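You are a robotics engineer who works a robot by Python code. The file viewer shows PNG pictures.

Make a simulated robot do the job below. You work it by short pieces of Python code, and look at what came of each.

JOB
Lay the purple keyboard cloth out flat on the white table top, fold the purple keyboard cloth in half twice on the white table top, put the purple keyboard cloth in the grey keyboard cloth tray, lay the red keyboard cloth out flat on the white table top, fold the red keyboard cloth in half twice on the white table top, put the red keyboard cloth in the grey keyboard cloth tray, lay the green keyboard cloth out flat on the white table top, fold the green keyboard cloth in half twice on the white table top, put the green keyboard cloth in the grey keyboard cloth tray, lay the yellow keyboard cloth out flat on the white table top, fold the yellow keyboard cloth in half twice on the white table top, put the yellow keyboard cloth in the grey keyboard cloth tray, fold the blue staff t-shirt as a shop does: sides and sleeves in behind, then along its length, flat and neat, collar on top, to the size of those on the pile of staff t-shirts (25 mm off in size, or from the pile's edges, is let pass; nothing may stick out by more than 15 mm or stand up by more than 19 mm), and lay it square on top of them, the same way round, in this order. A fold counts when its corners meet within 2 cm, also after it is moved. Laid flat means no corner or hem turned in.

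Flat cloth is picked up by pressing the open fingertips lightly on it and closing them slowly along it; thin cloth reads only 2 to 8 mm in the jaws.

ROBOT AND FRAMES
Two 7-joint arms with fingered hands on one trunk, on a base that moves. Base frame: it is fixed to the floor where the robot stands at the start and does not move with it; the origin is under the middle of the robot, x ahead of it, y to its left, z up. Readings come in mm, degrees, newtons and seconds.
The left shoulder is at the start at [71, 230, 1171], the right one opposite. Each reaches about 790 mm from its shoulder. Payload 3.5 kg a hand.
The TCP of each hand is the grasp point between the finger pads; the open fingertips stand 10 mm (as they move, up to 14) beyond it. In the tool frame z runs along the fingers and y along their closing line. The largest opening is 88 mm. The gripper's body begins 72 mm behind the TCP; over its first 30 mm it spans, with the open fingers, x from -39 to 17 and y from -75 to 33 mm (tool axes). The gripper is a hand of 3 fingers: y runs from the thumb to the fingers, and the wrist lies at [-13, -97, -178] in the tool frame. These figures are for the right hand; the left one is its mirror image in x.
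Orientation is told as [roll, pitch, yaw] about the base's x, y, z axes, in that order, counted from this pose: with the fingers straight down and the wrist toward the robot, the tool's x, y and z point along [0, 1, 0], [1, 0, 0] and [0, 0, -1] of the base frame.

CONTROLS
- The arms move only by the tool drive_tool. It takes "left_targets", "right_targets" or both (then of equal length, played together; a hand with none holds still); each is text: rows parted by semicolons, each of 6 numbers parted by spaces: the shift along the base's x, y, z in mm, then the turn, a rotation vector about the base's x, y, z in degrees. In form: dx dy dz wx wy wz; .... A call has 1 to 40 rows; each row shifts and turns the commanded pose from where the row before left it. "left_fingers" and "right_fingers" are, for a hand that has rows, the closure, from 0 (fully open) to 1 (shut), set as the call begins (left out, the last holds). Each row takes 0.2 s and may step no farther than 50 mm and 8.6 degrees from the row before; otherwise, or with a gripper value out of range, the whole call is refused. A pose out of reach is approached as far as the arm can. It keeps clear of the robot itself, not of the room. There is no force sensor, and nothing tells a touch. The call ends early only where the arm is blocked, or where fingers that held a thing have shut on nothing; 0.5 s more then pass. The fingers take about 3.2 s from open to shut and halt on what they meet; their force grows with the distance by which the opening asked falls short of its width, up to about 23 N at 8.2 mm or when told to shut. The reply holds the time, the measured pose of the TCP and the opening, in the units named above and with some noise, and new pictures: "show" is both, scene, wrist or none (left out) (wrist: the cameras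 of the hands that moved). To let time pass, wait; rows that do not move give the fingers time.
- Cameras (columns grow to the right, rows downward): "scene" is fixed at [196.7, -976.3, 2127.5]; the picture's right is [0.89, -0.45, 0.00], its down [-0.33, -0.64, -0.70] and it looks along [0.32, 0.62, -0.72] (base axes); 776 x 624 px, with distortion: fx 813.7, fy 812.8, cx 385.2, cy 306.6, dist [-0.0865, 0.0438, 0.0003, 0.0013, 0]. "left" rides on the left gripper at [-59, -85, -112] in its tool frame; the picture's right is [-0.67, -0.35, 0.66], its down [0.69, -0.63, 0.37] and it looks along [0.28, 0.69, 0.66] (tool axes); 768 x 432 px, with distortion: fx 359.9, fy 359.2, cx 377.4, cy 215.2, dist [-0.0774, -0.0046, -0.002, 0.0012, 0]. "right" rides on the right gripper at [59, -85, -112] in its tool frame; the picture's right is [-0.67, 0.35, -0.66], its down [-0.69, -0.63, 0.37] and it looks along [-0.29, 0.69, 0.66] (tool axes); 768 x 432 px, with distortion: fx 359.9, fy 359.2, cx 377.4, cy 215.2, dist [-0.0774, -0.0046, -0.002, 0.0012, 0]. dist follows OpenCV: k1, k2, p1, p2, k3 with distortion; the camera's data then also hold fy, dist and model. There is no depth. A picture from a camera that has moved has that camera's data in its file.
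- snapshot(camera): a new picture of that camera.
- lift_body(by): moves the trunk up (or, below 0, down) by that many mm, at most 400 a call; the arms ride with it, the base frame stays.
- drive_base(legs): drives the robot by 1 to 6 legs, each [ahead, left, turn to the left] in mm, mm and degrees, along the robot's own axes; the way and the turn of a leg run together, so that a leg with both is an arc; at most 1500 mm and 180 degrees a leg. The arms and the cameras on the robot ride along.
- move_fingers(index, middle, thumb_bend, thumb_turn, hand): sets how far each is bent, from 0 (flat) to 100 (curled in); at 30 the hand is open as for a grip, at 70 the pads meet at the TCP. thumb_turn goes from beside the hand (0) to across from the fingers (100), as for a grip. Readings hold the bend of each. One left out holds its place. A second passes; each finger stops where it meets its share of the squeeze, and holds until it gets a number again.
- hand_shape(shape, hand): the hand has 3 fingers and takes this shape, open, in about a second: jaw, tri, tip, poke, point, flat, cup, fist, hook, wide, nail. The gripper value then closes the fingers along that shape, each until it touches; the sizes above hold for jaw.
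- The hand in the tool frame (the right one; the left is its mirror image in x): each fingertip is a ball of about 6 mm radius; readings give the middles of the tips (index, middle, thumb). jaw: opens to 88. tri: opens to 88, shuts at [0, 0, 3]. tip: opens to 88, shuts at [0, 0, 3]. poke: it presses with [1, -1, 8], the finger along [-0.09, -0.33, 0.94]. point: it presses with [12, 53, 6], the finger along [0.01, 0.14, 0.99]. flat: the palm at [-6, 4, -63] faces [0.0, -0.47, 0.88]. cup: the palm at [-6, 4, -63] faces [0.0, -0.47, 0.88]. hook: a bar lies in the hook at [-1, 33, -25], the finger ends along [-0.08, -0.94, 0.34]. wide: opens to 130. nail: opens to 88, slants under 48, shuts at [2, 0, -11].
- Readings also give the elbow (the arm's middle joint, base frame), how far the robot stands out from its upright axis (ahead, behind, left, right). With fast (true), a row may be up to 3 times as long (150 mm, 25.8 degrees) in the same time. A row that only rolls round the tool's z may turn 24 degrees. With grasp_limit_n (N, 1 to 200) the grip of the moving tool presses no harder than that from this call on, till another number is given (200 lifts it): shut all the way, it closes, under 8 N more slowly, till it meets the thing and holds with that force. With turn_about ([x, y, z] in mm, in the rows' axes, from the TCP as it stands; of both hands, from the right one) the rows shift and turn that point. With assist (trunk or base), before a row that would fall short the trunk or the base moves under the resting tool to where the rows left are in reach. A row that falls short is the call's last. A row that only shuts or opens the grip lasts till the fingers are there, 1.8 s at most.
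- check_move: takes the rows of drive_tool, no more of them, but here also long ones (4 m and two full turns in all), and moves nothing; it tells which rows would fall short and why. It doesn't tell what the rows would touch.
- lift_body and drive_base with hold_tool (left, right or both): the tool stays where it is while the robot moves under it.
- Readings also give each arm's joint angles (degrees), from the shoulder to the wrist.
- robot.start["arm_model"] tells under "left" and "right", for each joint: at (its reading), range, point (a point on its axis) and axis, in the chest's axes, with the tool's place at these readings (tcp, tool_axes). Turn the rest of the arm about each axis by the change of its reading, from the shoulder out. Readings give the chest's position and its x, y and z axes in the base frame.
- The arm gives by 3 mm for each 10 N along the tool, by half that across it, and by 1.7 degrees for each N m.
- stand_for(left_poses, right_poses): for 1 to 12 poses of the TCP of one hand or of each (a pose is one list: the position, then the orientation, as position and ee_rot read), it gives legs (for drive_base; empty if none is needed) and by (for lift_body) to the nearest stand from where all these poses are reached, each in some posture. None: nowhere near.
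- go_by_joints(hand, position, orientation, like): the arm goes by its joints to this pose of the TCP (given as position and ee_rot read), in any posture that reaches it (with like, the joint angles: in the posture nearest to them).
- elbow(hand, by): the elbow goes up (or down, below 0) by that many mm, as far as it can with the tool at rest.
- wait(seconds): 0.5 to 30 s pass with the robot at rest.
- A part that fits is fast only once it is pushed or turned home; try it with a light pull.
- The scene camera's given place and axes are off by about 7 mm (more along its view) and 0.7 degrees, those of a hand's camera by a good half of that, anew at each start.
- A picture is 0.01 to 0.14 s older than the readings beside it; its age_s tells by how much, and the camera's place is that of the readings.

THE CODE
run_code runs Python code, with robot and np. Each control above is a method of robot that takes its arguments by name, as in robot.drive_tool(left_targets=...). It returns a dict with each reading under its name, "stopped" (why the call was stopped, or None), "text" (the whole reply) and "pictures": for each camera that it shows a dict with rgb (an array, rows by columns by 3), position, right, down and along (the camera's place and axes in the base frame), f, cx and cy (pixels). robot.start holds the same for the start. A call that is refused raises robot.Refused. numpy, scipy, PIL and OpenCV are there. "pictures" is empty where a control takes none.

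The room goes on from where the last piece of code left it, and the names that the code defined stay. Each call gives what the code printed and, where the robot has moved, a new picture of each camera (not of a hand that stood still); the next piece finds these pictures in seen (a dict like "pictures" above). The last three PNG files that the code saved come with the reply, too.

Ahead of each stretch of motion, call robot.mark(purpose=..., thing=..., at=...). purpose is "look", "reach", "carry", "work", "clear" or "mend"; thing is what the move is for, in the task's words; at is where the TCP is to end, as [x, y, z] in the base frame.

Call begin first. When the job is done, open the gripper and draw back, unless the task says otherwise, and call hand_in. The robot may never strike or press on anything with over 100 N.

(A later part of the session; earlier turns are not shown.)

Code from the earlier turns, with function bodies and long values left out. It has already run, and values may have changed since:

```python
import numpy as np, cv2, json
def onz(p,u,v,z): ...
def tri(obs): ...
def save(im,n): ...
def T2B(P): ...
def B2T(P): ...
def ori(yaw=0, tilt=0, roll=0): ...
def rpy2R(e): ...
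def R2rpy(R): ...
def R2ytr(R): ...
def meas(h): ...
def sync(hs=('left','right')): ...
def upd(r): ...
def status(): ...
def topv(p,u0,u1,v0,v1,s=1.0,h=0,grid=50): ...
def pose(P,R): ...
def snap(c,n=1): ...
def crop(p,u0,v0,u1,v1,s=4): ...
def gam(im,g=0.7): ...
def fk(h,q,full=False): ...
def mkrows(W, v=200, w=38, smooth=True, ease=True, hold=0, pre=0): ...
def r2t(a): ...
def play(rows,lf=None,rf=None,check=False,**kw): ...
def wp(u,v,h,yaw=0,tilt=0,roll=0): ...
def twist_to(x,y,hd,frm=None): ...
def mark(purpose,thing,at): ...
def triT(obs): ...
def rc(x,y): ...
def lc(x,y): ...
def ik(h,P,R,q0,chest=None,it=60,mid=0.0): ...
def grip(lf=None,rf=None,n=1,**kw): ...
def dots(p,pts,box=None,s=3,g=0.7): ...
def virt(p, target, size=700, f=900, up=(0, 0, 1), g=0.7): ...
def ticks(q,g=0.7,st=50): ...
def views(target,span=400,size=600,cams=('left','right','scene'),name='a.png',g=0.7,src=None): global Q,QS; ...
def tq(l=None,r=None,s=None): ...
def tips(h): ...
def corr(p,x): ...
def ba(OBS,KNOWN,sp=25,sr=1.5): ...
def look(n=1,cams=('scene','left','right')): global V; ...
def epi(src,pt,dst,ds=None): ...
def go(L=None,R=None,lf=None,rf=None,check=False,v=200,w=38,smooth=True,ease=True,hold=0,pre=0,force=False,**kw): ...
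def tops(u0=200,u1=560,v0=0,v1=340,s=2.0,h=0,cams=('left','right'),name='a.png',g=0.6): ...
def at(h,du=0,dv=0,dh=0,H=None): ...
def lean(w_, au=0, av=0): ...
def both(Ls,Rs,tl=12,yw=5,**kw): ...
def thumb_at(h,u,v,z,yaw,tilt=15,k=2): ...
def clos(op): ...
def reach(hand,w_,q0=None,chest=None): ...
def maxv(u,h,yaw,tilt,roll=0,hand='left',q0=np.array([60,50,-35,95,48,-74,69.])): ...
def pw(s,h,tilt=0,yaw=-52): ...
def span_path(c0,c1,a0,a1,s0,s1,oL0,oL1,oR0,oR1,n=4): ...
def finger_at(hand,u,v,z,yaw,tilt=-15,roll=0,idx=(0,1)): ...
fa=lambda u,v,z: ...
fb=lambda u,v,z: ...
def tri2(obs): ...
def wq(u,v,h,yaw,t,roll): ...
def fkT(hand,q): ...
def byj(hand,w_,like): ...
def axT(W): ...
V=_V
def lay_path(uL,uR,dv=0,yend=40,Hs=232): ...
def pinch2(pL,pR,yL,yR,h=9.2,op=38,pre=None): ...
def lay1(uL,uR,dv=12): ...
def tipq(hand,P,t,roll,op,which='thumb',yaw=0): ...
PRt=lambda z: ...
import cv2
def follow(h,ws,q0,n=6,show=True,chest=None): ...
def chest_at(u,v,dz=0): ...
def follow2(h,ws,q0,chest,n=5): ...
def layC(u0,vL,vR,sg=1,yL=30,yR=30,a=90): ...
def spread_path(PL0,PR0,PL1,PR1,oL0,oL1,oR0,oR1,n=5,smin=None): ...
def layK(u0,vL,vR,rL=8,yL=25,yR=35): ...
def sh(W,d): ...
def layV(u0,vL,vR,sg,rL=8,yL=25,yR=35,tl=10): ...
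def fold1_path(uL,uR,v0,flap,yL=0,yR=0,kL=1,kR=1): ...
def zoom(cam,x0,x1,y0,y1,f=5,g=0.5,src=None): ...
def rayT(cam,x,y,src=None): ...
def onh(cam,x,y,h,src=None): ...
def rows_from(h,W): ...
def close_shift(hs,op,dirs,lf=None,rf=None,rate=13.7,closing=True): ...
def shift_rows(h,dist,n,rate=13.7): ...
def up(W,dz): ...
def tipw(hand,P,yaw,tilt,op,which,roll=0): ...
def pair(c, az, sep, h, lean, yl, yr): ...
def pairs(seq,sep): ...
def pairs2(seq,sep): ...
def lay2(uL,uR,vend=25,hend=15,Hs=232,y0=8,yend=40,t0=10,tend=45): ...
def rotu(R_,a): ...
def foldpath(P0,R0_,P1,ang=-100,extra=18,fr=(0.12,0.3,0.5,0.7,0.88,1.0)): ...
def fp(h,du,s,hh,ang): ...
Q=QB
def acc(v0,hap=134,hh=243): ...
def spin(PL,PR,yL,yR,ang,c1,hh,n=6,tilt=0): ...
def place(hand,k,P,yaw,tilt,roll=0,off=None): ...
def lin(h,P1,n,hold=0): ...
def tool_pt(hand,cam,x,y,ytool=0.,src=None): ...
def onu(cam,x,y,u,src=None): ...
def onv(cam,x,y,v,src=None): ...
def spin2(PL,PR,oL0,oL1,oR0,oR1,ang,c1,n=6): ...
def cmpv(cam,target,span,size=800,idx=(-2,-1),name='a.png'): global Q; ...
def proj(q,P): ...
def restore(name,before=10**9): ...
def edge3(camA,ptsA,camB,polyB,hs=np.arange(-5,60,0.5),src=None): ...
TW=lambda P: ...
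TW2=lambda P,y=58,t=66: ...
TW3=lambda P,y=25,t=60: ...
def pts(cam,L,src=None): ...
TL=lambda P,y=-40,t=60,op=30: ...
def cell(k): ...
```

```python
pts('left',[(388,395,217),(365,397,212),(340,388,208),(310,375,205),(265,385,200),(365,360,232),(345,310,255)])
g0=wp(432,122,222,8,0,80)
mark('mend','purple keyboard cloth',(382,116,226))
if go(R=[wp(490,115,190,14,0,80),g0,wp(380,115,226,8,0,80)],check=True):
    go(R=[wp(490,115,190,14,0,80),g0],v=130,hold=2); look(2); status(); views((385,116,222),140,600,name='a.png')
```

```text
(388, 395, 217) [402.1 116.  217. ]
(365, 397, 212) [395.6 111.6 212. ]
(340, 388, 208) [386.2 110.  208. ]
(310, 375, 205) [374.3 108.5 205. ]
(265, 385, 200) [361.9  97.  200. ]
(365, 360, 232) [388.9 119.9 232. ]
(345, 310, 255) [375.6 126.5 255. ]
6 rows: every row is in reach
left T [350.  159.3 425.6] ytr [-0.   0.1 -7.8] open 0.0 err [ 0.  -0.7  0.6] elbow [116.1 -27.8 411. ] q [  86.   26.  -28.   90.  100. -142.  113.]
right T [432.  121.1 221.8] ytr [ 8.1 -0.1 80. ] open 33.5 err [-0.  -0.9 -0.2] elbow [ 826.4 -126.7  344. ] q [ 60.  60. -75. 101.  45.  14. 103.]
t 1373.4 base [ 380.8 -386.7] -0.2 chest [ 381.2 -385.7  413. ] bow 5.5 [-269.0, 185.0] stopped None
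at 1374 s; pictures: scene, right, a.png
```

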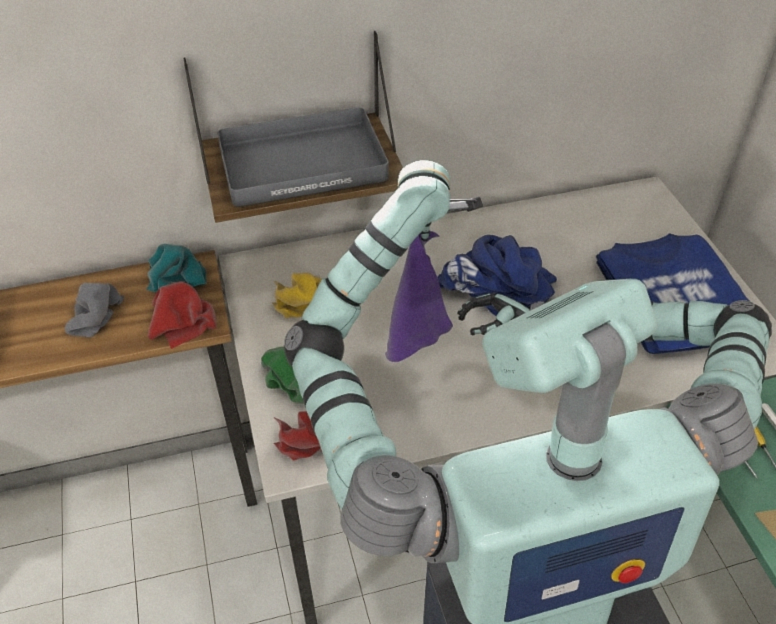

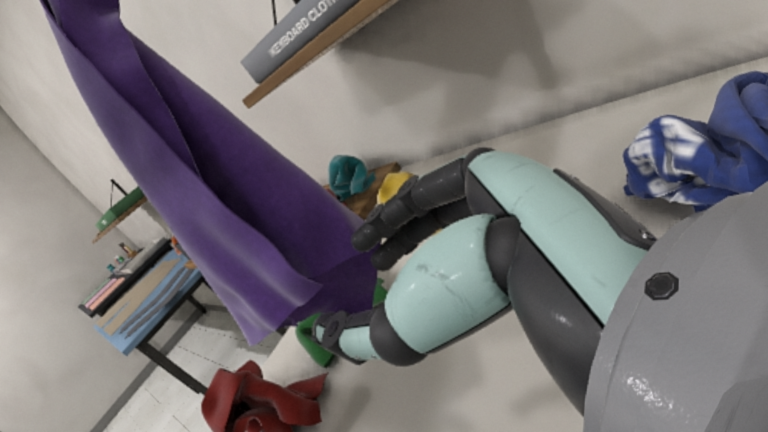

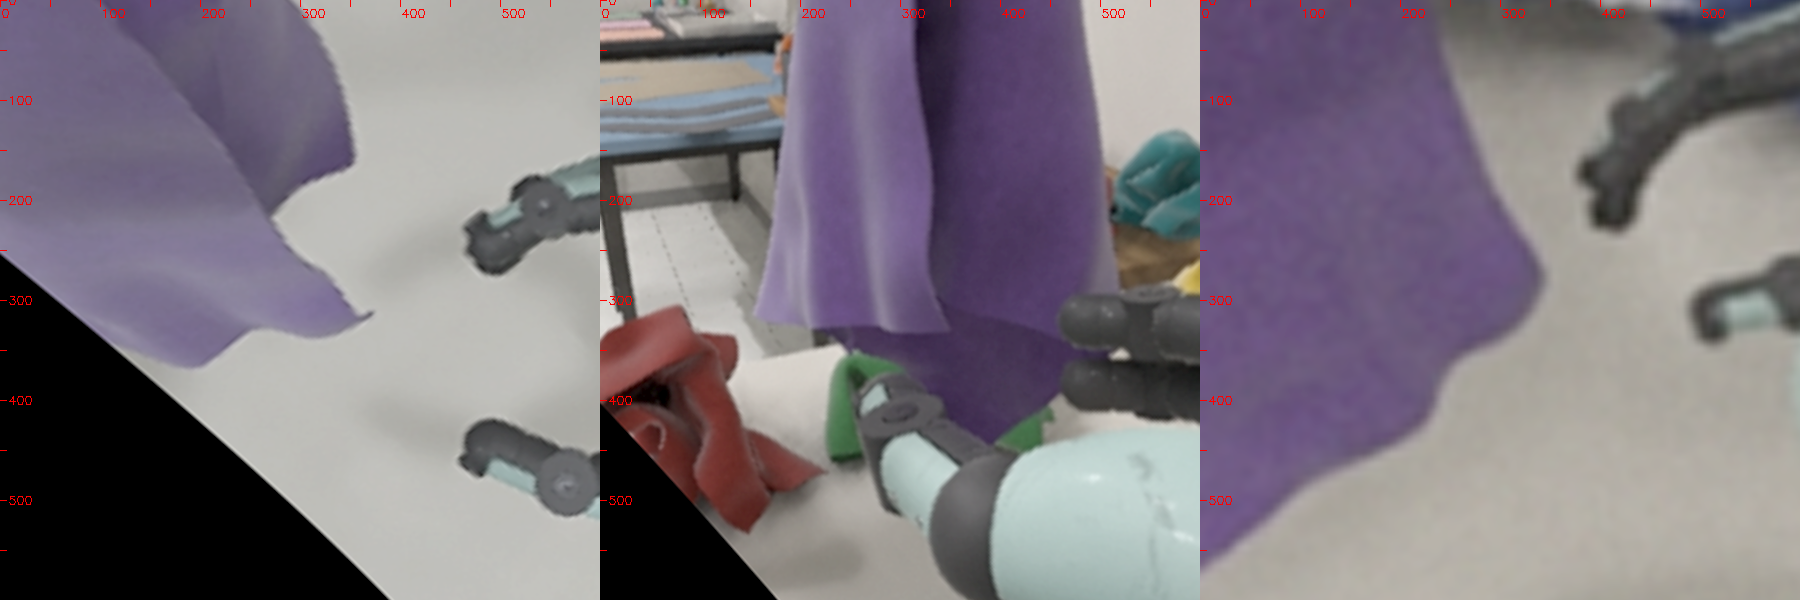

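```python
print(tq(l=(375,313),r=(348,332)))
go(R=[wp(405,118,222,8,0,80),wp(381,114,223,8,0,80)],v=60,hold=1); grip(rf=1.0,n=1); upd(robot.wait(seconds=0.5)); status(); look(1); views((385,116,222),140,600,name='a.png')
```

```text
(array([403.3, 117.9, 221.5]), [1.6, 1.6])
left T [349.6 159.3 425.5] ytr [-0.   0.1 -7.8] open 0.0 err [-0.4 -0.7  0.5] elbow [116.1 -27.8 411. ] q [  86.   26.  -28.   90.  100. -142.  113.]
right T [380.6 113.6 223. ] ytr [ 8.1 -0.1 80. ] open 0.0 err [-0.4 -0.4  0. ] elbow [ 799.9 -122.   300. ] q [ 54.  51. -65. 102.  49.   1. 100.]
t 1377.7 base [ 380.8 -386.7] -0.2 chest [ 380.9 -385.8  413. ] bow 5.5 [-269.0, 185.0] stopped None
at 1378 s; pictures: scene, right, a.png
```

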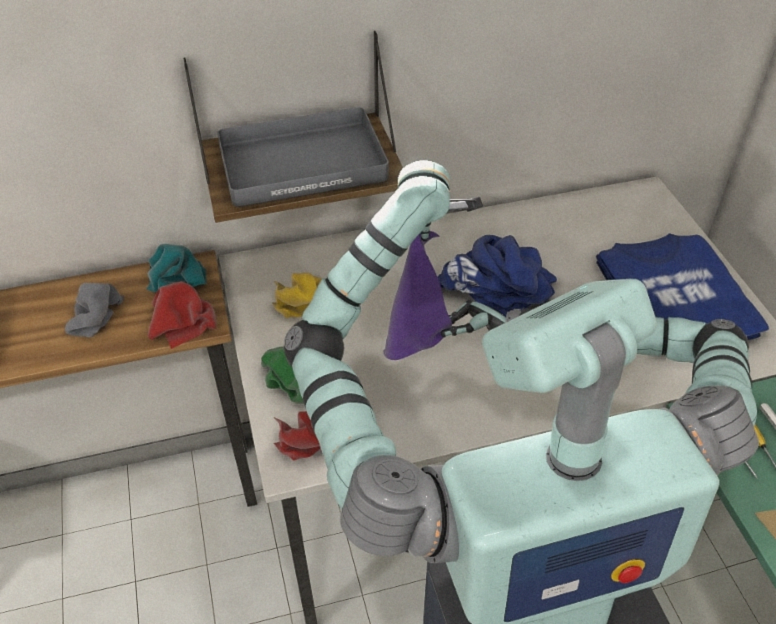

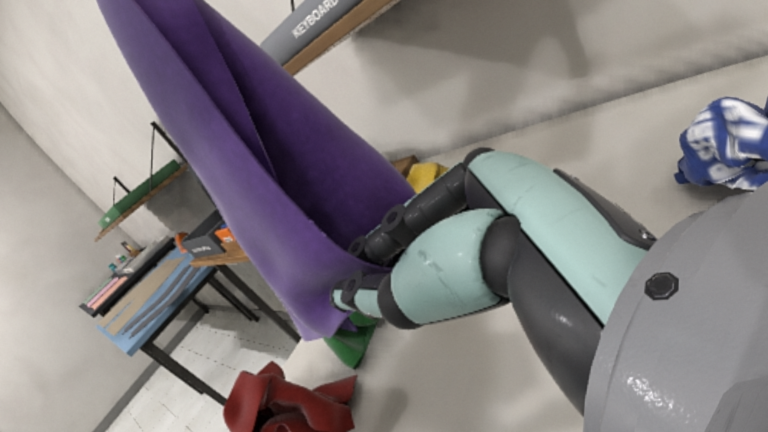

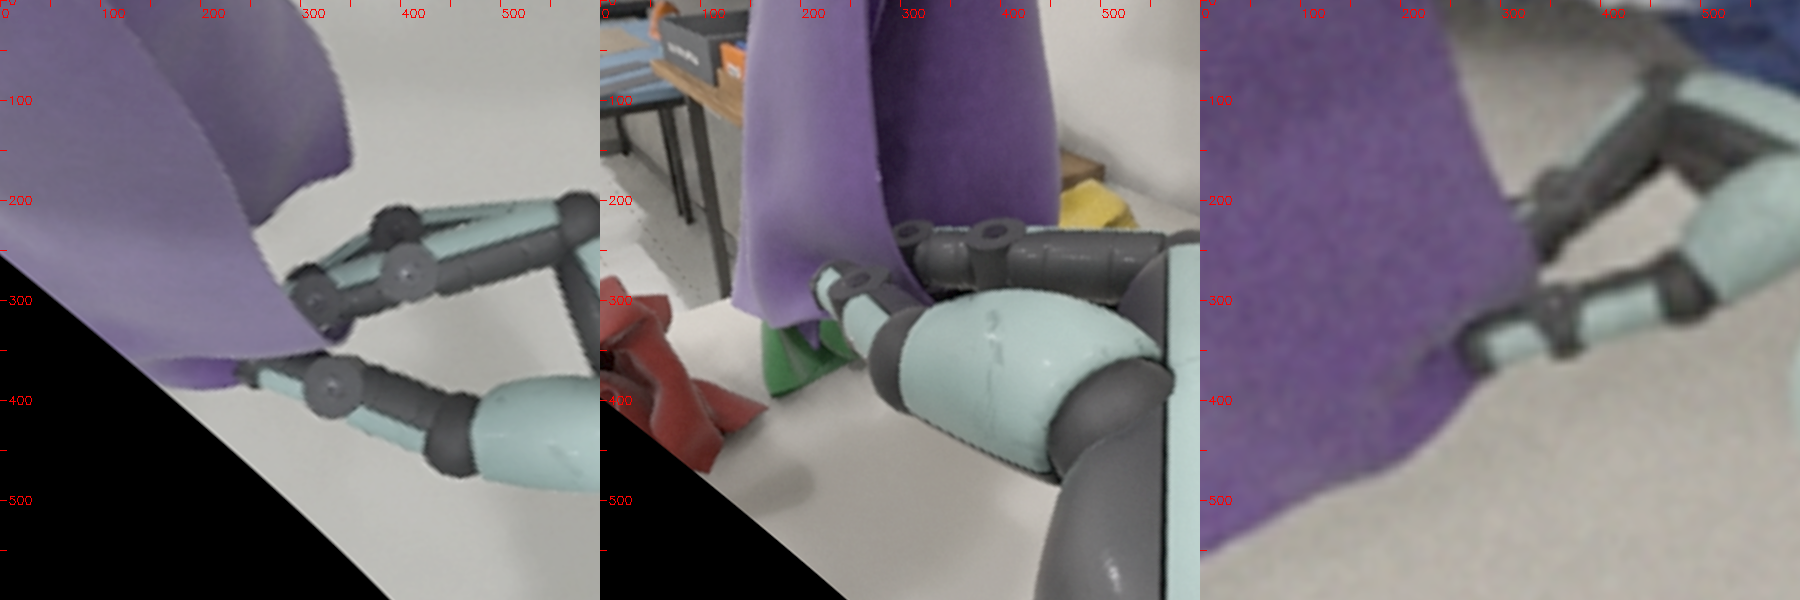

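```python
mark('mend','purple keyboard cloth',(400,130,430))
L=[wp(290,150,380,-5,0,-15),wp(262,135,320,-10,0,-30),wp(290,125,255,-15,0,-50)]
R=[wp(440,118,260,8,0,62),wp(462,125,335,8,0,42),wp(405,130,425,8,0,22)]
if go(L=L,R=R,check=True):
    go(L=L,R=R,v=130,w=35)
    grip(lf=clos(32))
    go(L=[wp(255,110,250,-15,0,-62),wp(235,70,190,-20,0,-82)],v=110,hold=3); upd(robot.wait(seconds=2.0))
    status(); look(2); views((380,130,230),420,600,name='a.png')
```

```text
9 rows: every row is in reach
left T [234.7  69.3 190.3] ytr [-20.1   0.1 -81.8] open 34.2 err [-0.3 -0.7  0.3] elbow [  76.4 -238.4  134. ] q [  20.   12.   14.   94.  121. -100.   47.]
right T [404.4 129.3 425.3] ytr [ 8.   0.1 22. ] open 0.0 err [-0.6 -0.7  0.3] elbow [750.7 -87.3 551. ] q [110.  57. -76. 101. 107. -71.  94.]
t 1388.2 base [ 380.8 -386.7] -0.2 chest [ 379.9 -386.5  413. ] bow 5.5 [-269.0, 185.0] stopped None
at 1389 s; pictures: scene, right, left, a.png
```

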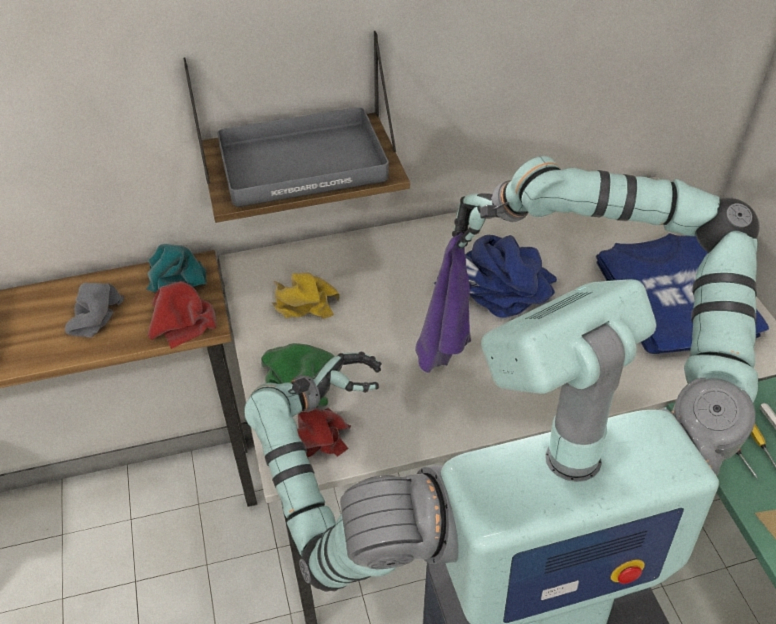

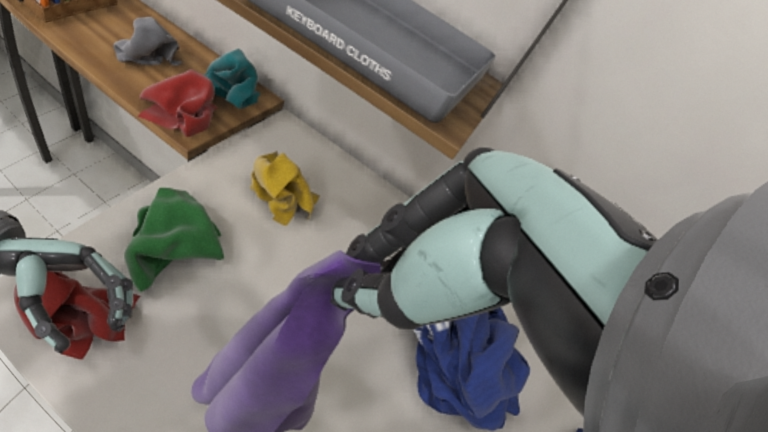

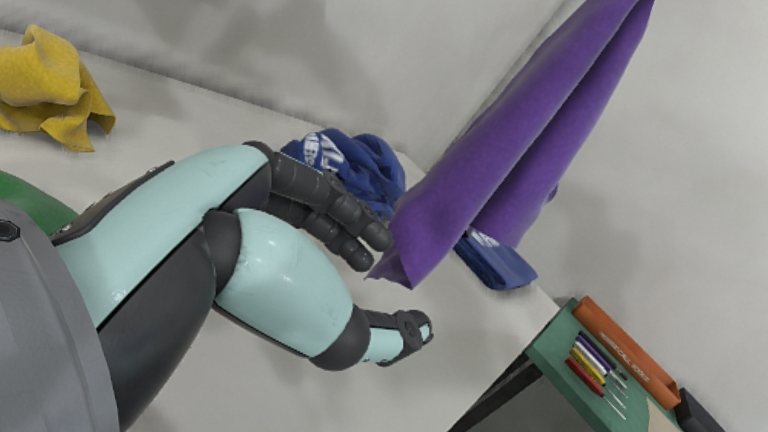

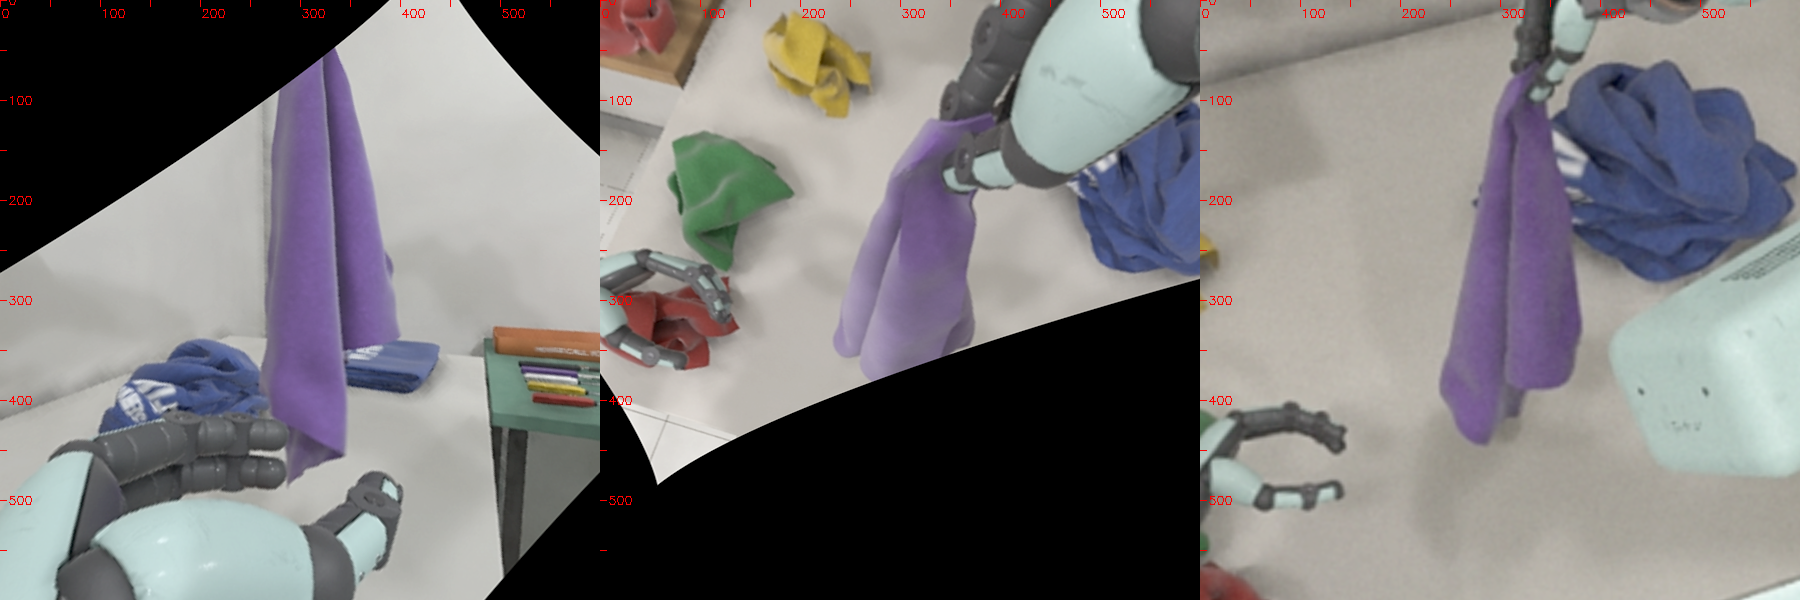

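```python
R=[wp(408,120,425,60,0,15),wp(410,110,425,105,0,8)]
if go(R=R,check=True):
    go(R=R,w=35,hold=3); upd(robot.wait(seconds=2.5)); status(); look(2); views((385,100,200),330,600,name='a.png')
```

```text
14 rows: every row is in reach
left T [234.4  69.2 190.3] ytr [-20.    0.1 -81.8] open 34.2 err [-0.6 -0.8  0.3] elbow [  76.6 -239.4  134. ] q [  20.   12.   14.   94.  121. -100.   47.]
right T [409.2 110.  425.2] ytr [105.1   0.1   8. ] open 0.0 err [-0.8 -0.   0.2] elbow [662.2 -35.3 487. ] q [  99.   35.  -52.   60.  162. -120.   -6.]
t 1395.3 base [ 380.8 -386.7] -0.2 chest [ 379.6 -386.1  413.1] bow 5.5 [-269.0, 185.0] stopped None
at 1396 s; pictures: scene, right, a.png
```

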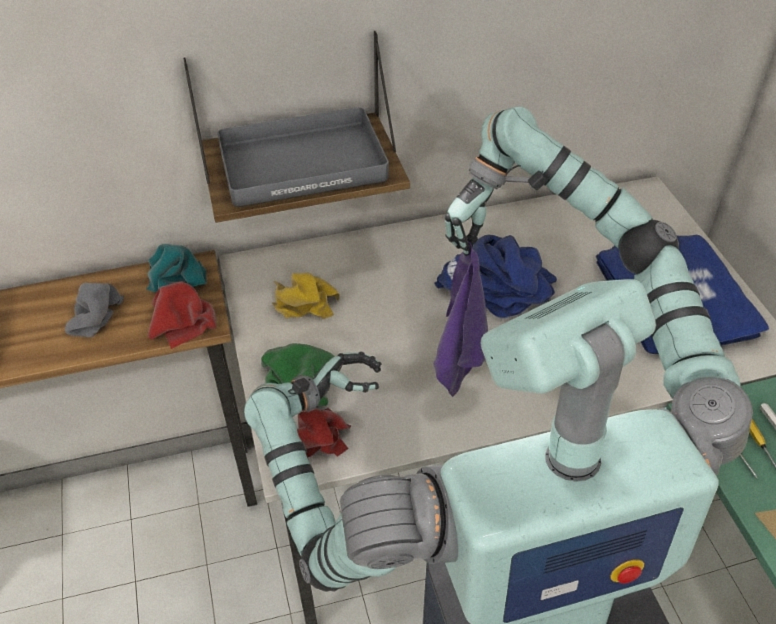

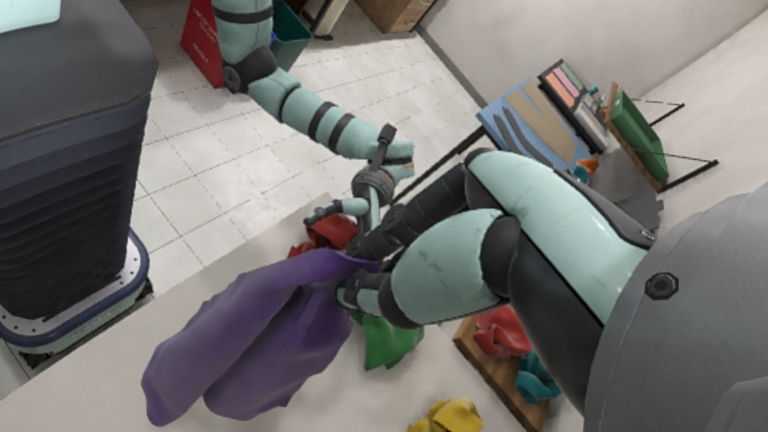

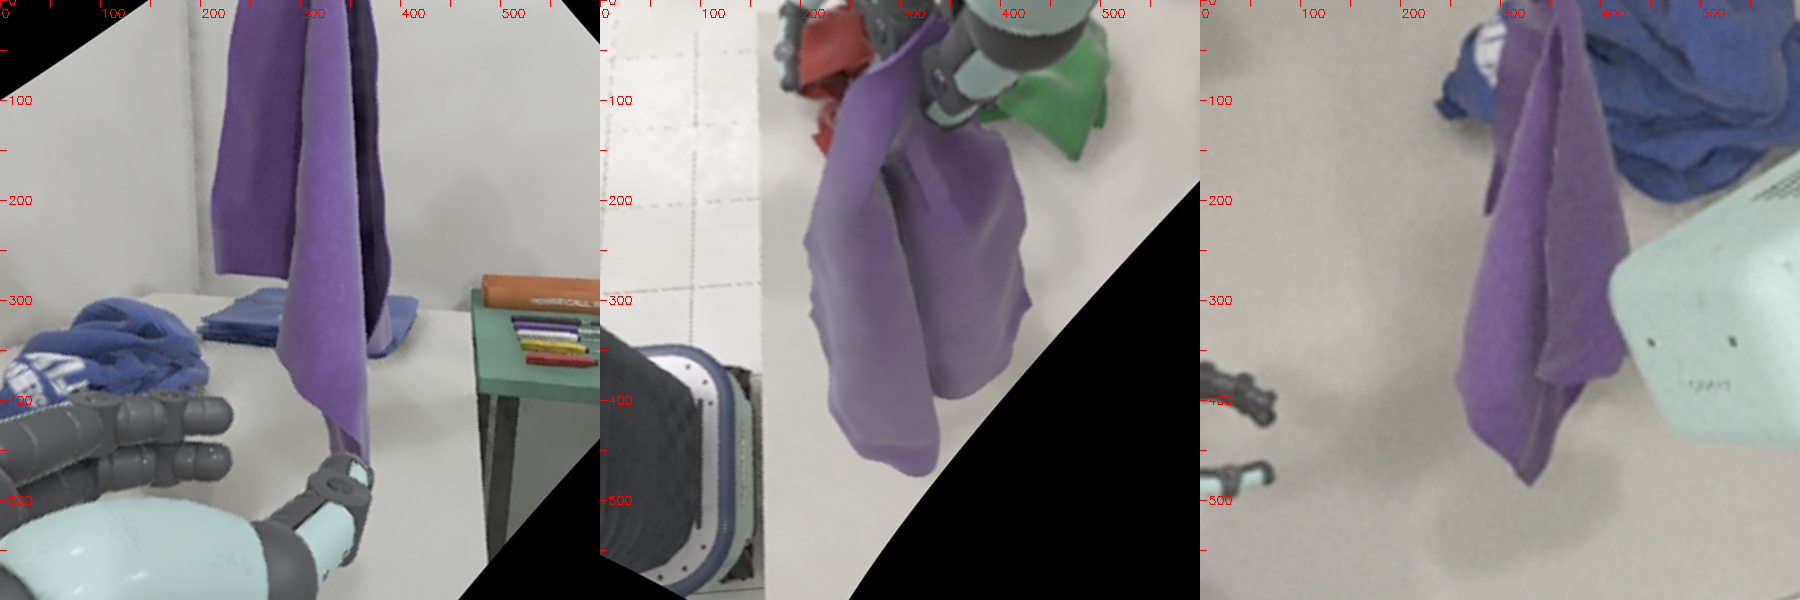

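```python
look(3); views((395,70,170),170,600,name='a.png')
```

```text
at 1396 s; pictures: a.png
```

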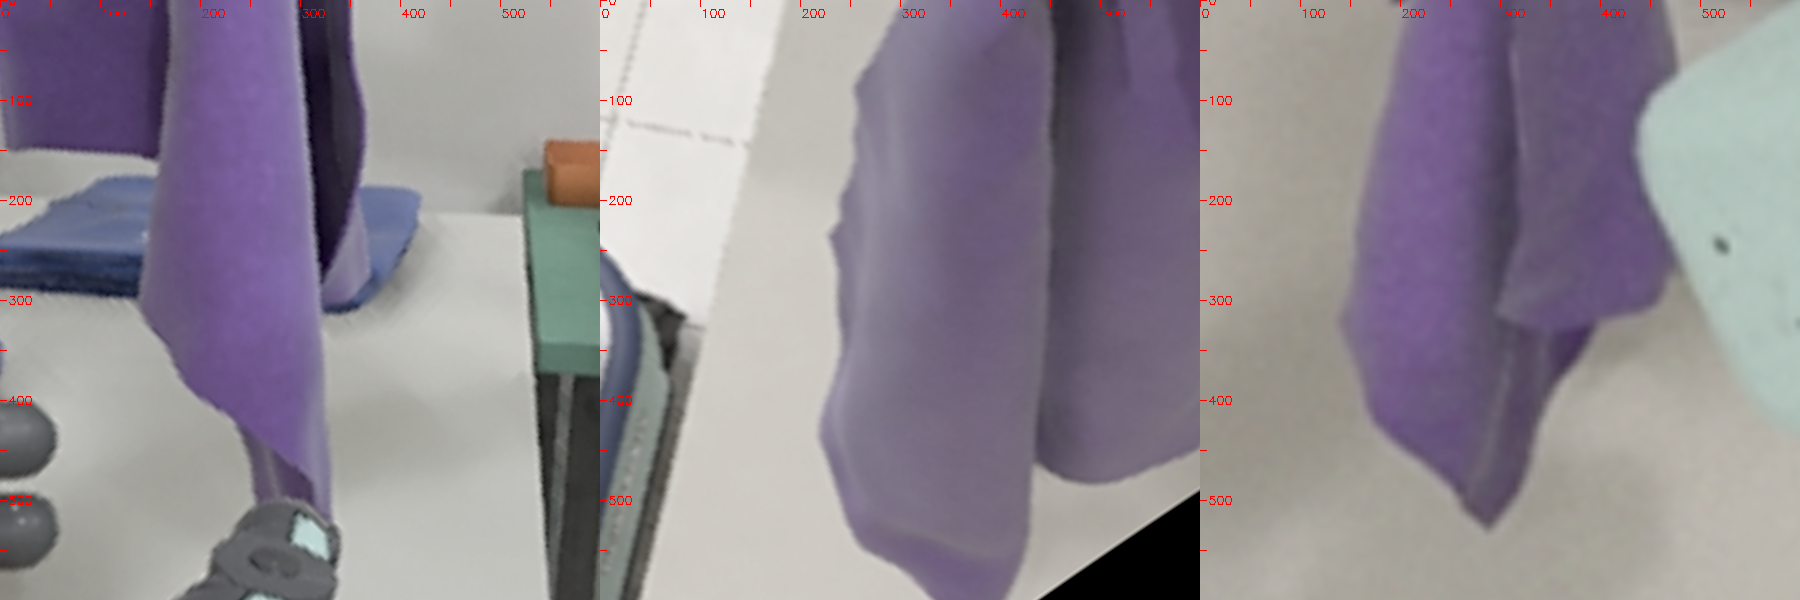

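```python
print(tq(l=(318,288),s=(295,315)))
edge3('left',[(335,250),(350,210),(365,130),(358,50)],'scene',[(295,315),(305,280),(320,240),(318,150),(310,60),(305,0)],hs=np.arange(150,260,0.25))
edge3('left',[(328,300),(345,295),(368,275)],'scene',[(295,315),(330,325),(370,325),(450,305),(472,265)],hs=np.arange(150,200,0.25))
print(B2T(V['left']['position']))
for u_ in (370,385,400): print(u_,onu('left',318,288,u_,Q).round(0),onu('left',150,300,u_,Q).round(0))
print([onh('scene',140,320,hh,Q).round(0) for hh in (150,170)], [onh('scene',287,528,hh,Q).round(0) for hh in (70,90)])
```

```text
(array([390.4,  63.3, 174.6]), [1.1, 1.1])
(335, 250) [391.1  59.6 186.2] 0.5
(350, 210) [390.7  55.6 197.8] 0.1
(365, 130) [393.4  52.2 219. ] 0.6
(358, 50) [393.3  54.5 239.8] 2.0
(328, 300) [394.8  62.  170.5] 0.2
(345, 295) [398.6  57.6 171. ] 0.3
(368, 275) [401.9  51.5 176.2] 0.2
[105.5  21.5 267. ]
370 [370.  61. 182.] [370. 106. 176.]
385 [385.  63. 177.] [385. 111. 171.]
400 [400.  66. 172.] [400. 116. 166.]
[array([356.,  96., 150.]), array([351.,  81., 170.])] [array([390.,  67.,  70.]), array([384.,  53.,  90.])]
at 1396 s; pictures: none, as the robot has not moved
```

```python
R=[wp(410,120,425,95,0,50)]
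if go(R=R,check=True):
    go(R=R,w=30,hold=3); upd(robot.wait(seconds=2.0)); status(); look(2); views((395,70,190),260,600,name='a.png')
```

```text
7 rows: right hand would fall short: row 3, 4, 5, 6, 7 (row 3: joint 5 at its end (1 is at the shoulder); short by 1.0 mm and 7.0 degrees; no clear posture reaches the last pose from here; it does with the base 100.0 mm ahead and 0.0 to the left; it does with the tool turned by [23.0, 11.0, -16.0] degrees about the base axes; with assist the robot looks for a place from which the rows are in reach)
at 1396 s; pictures: scene
```

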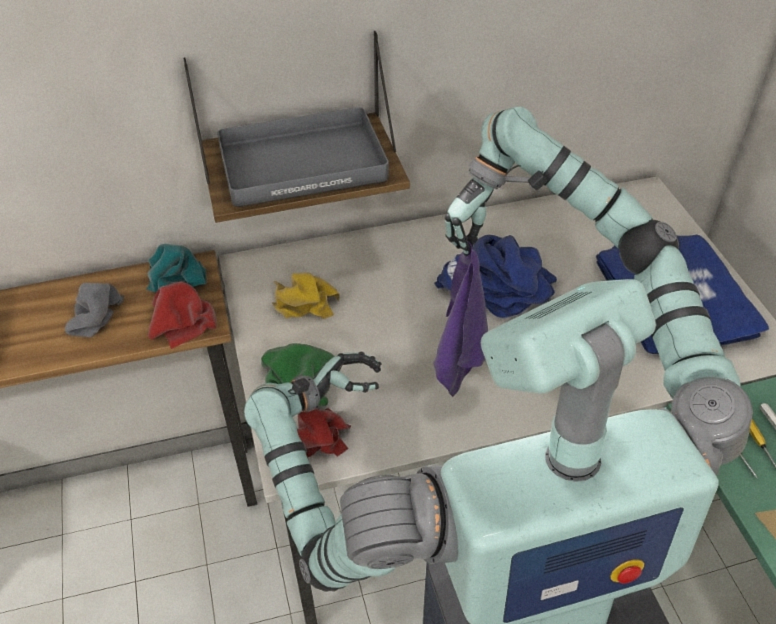

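```python
for o in [(100,-35,8),(90,-35,8),(80,-35,15),(90,-25,0),(105,35,8),(90,-45,0)]:
    print(o,end=' '); go(R=wp(410,110,425,*o),check=True)
```

```text
(100, -35, 8) 6 rows: every row is in reach
(90, -35, 8) 6 rows: every row is in reach
(80, -35, 15) 7 rows: every row is in reach
(90, -25, 0) 5 rows: every row is in reach
(105, 35, 8) 6 rows: every row is in reach
(90, -45, 0) 8 rows: every row is in reach
at 1396 s; pictures: scene
```

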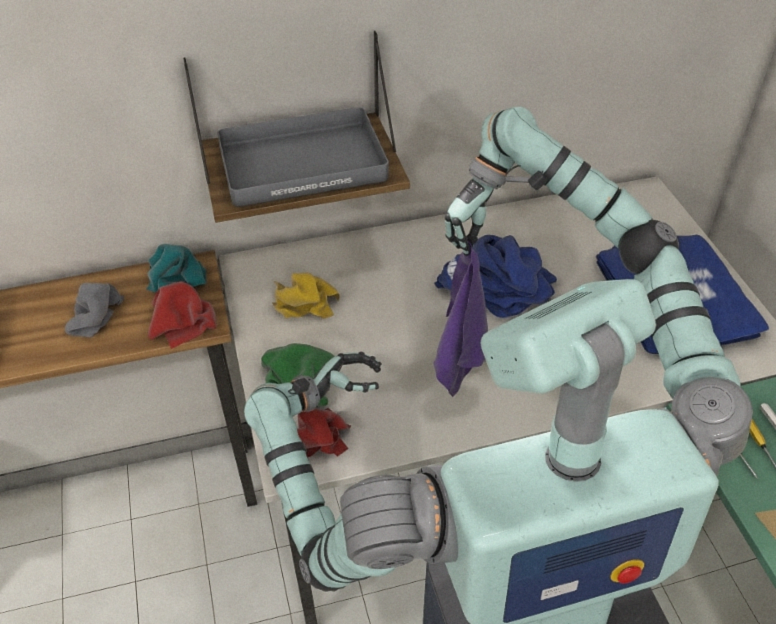

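```python
go(R=wp(405,110,425,100,-40,10),w=30,hold=3); upd(robot.wait(seconds=2.0)); status(); look(2); views((395,70,190),260,600,name='a.png')
```

```text
11 rows: right hand would fall short: row 8 (row 8: joint 5 at its end (1 is at the shoulder); short by 2.0 mm and 3.0 degrees; the last pose is in reach with the trunk moved by -50.0 mm; with assist the robot looks for a place from which the rows are in reach)
Traceback (most recent call last):
  File "code495", line 1, in <module>
    go(R=wp(405,110,425,100,-40,10),w=30,hold=3); upd(robot.wait(seconds=2.0)); status(); look(2); views((395,70,190),260,600,name='a.png')
    ~~^^^^^^^^^^^^^^^^^^^^^^^^^^^^^^^^^^^^^^^^^^
  File "code37", line 11, in go
    if not ok and not force: raise RuntimeError('not in reach')
                             ^^^^^^^^^^^^^^^^^^^^^^^^^^^^^^^^^^
RuntimeError: not in reach
at 1396 s; pictures: scene
```

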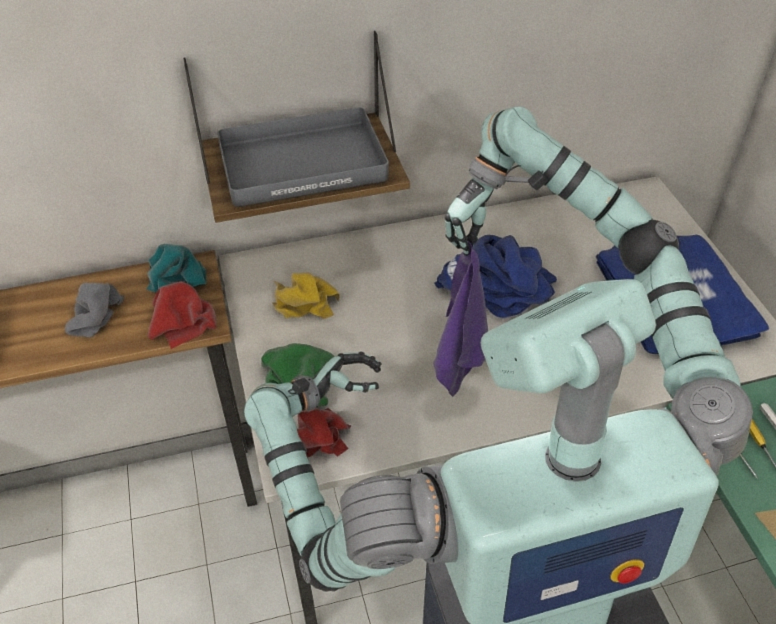

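```python
go(R=wp(410,110,425,90,-45,0),w=35,hold=3); upd(robot.wait(seconds=2.0)); status(); look(2); views((395,70,190),260,600,name='a.png')
```

```text
left T [234.   69.2 190.2] ytr [-20.    0.1 -81.8] open 34.2 err [-1.  -0.8  0.2] elbow [  76.6 -239.4  134. ] q [  20.   12.   14.   94.  121. -100.   47.]
right T [410.3 109.5 425.1] ytr [ 90.  -44.8  -0.1] open 0.0 err [ 0.3 -0.5  0.1] elbow [575.5 -55.5 557. ] q [ 118.   24.  -78.   54.  159. -137.   18.]
t 1400.7 base [ 380.8 -386.7] -0.2 chest [ 379.  -386.3  413.1] bow 5.5 [-269.0, 185.0] stopped None
at 1401 s; pictures: scene, right, a.png
```

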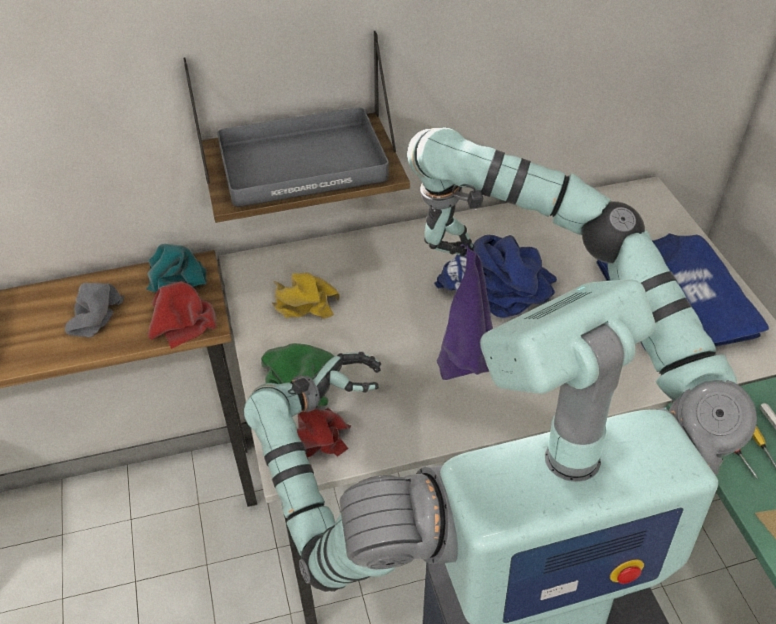

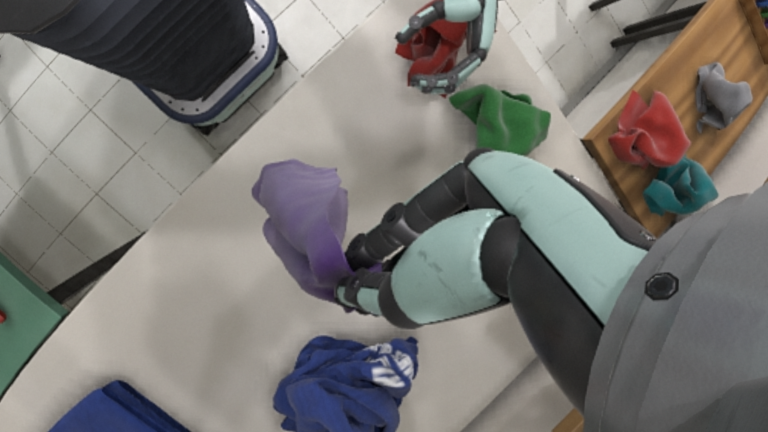

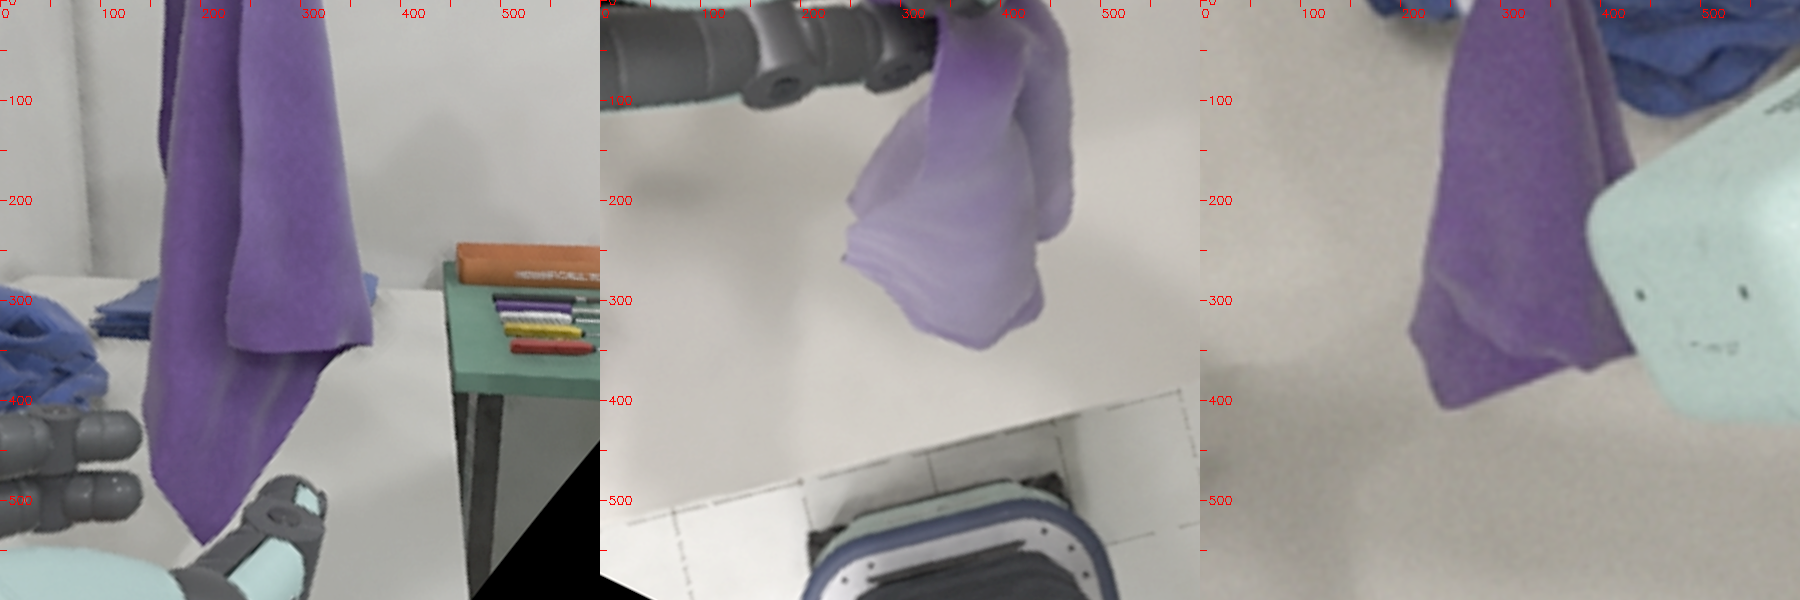

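```python
R=[wp(410,110,425,92,0,4),wp(410,110,425,95,35,8)]
if go(R=R,check=True):
    go(R=R,w=38,hold=3); upd(robot.wait(seconds=2.0)); status(); look(2); views((395,70,190),260,600,name='a.png')
```

```text
12 rows: every row is in reach
left T [234.7  69.3 190.3] ytr [-20.    0.1 -81.7] open 34.2 err [-0.3 -0.7  0.3] elbow [  76.6 -239.4  134. ] q [  20.   12.   14.   94.  121. -100.   47.]
right T [409.6 109.6 425.7] ytr [95.  35.1  8. ] open 0.0 err [-0.4 -0.4  0.7] elbow [720.6 -50.7 372. ] q [ 74.  38. -27.  76. 152. -93. -15.]
t 1406.8 base [ 380.8 -386.7] -0.2 chest [ 380.  -386.1  412.9] bow 5.5 [-269.0, 185.0] stopped None
at 1408 s; pictures: scene, right, a.png
```

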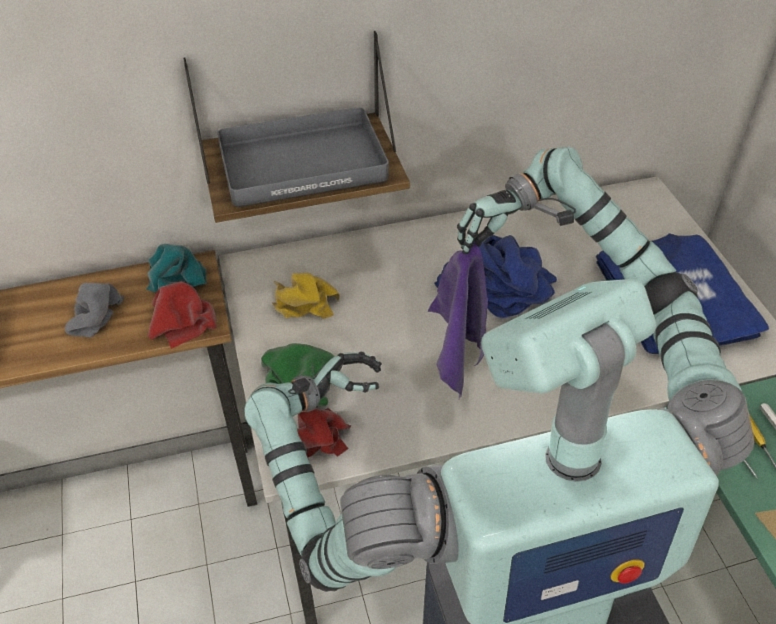

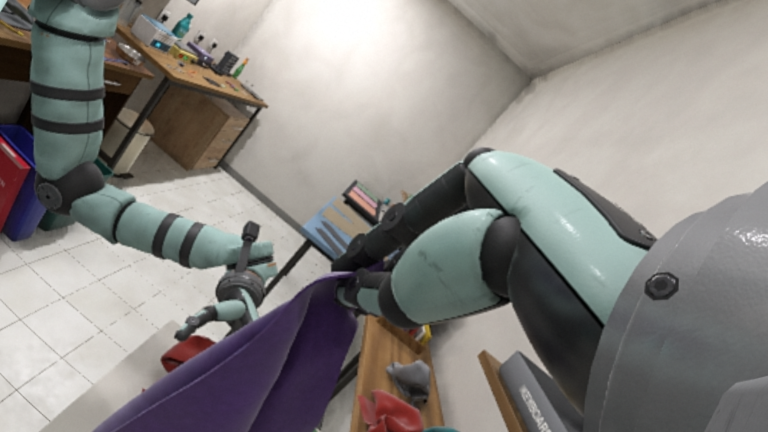

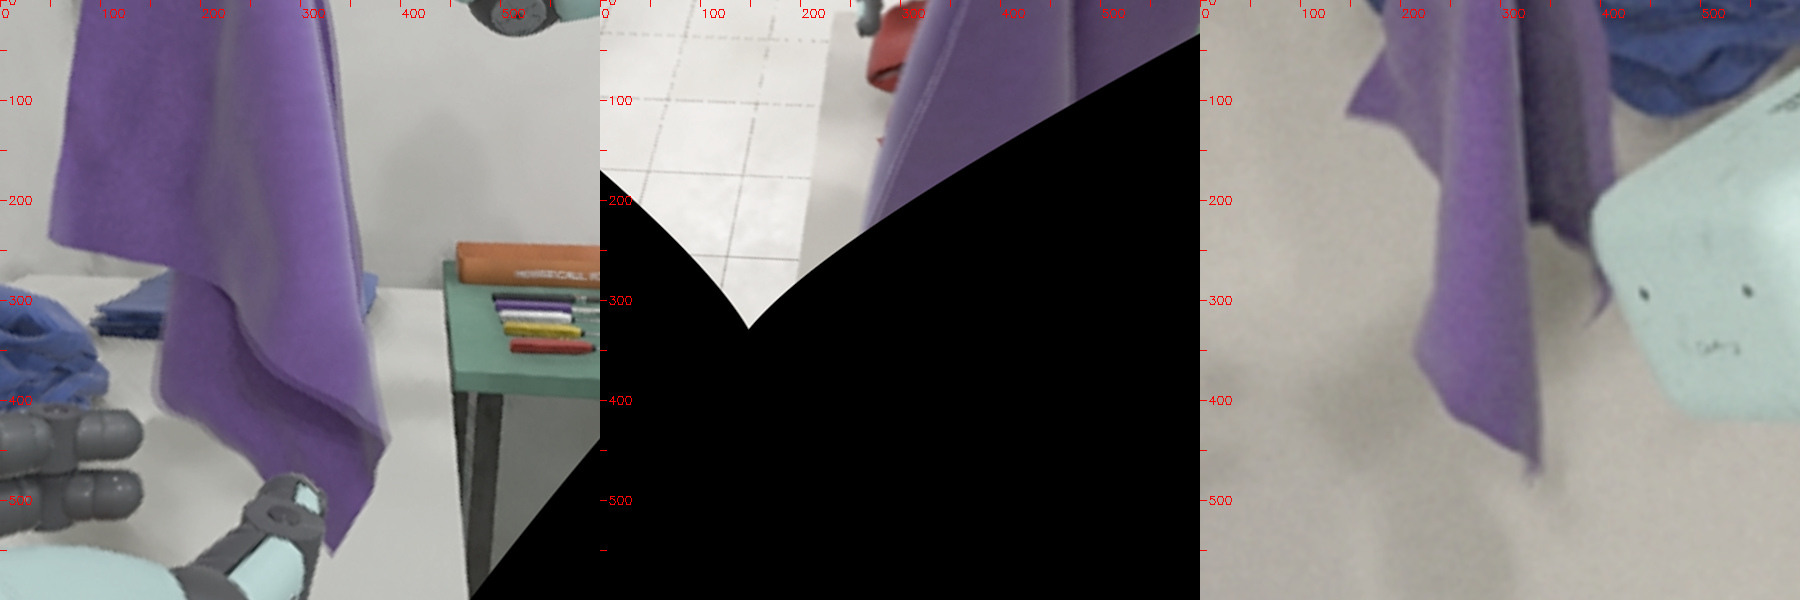

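```python
R=[wp(410,110,425,30,35,8)]
if go(R=R,check=True):
    go(R=R,w=32,hold=3); upd(robot.wait(seconds=2.5)); status(); look(2); views((395,70,190),260,600,name='a.png')
```

```text
10 rows: every row is in reach
left T [234.8  69.2 190.4] ytr [-20.1   0.1 -81.7] open 34.2 err [-0.2 -0.8  0.4] elbow [  76.4 -238.4  134. ] q [  20.   12.   14.   94.  121. -100.   47.]
right T [410.1 109.5 425.4] ytr [30.  34.9  7.9] open 0.0 err [ 0.1 -0.5  0.4] elbow [786.4 -81.9 391. ] q [ 72.  52. -38. 124.  66. -75.  77.]
t 1415.7 base [ 380.8 -386.7] -0.2 chest [ 380.1 -386.5  412.9] bow 5.5 [-269.0, 185.0] stopped None
at 1416 s; pictures: scene, right, a.png
```

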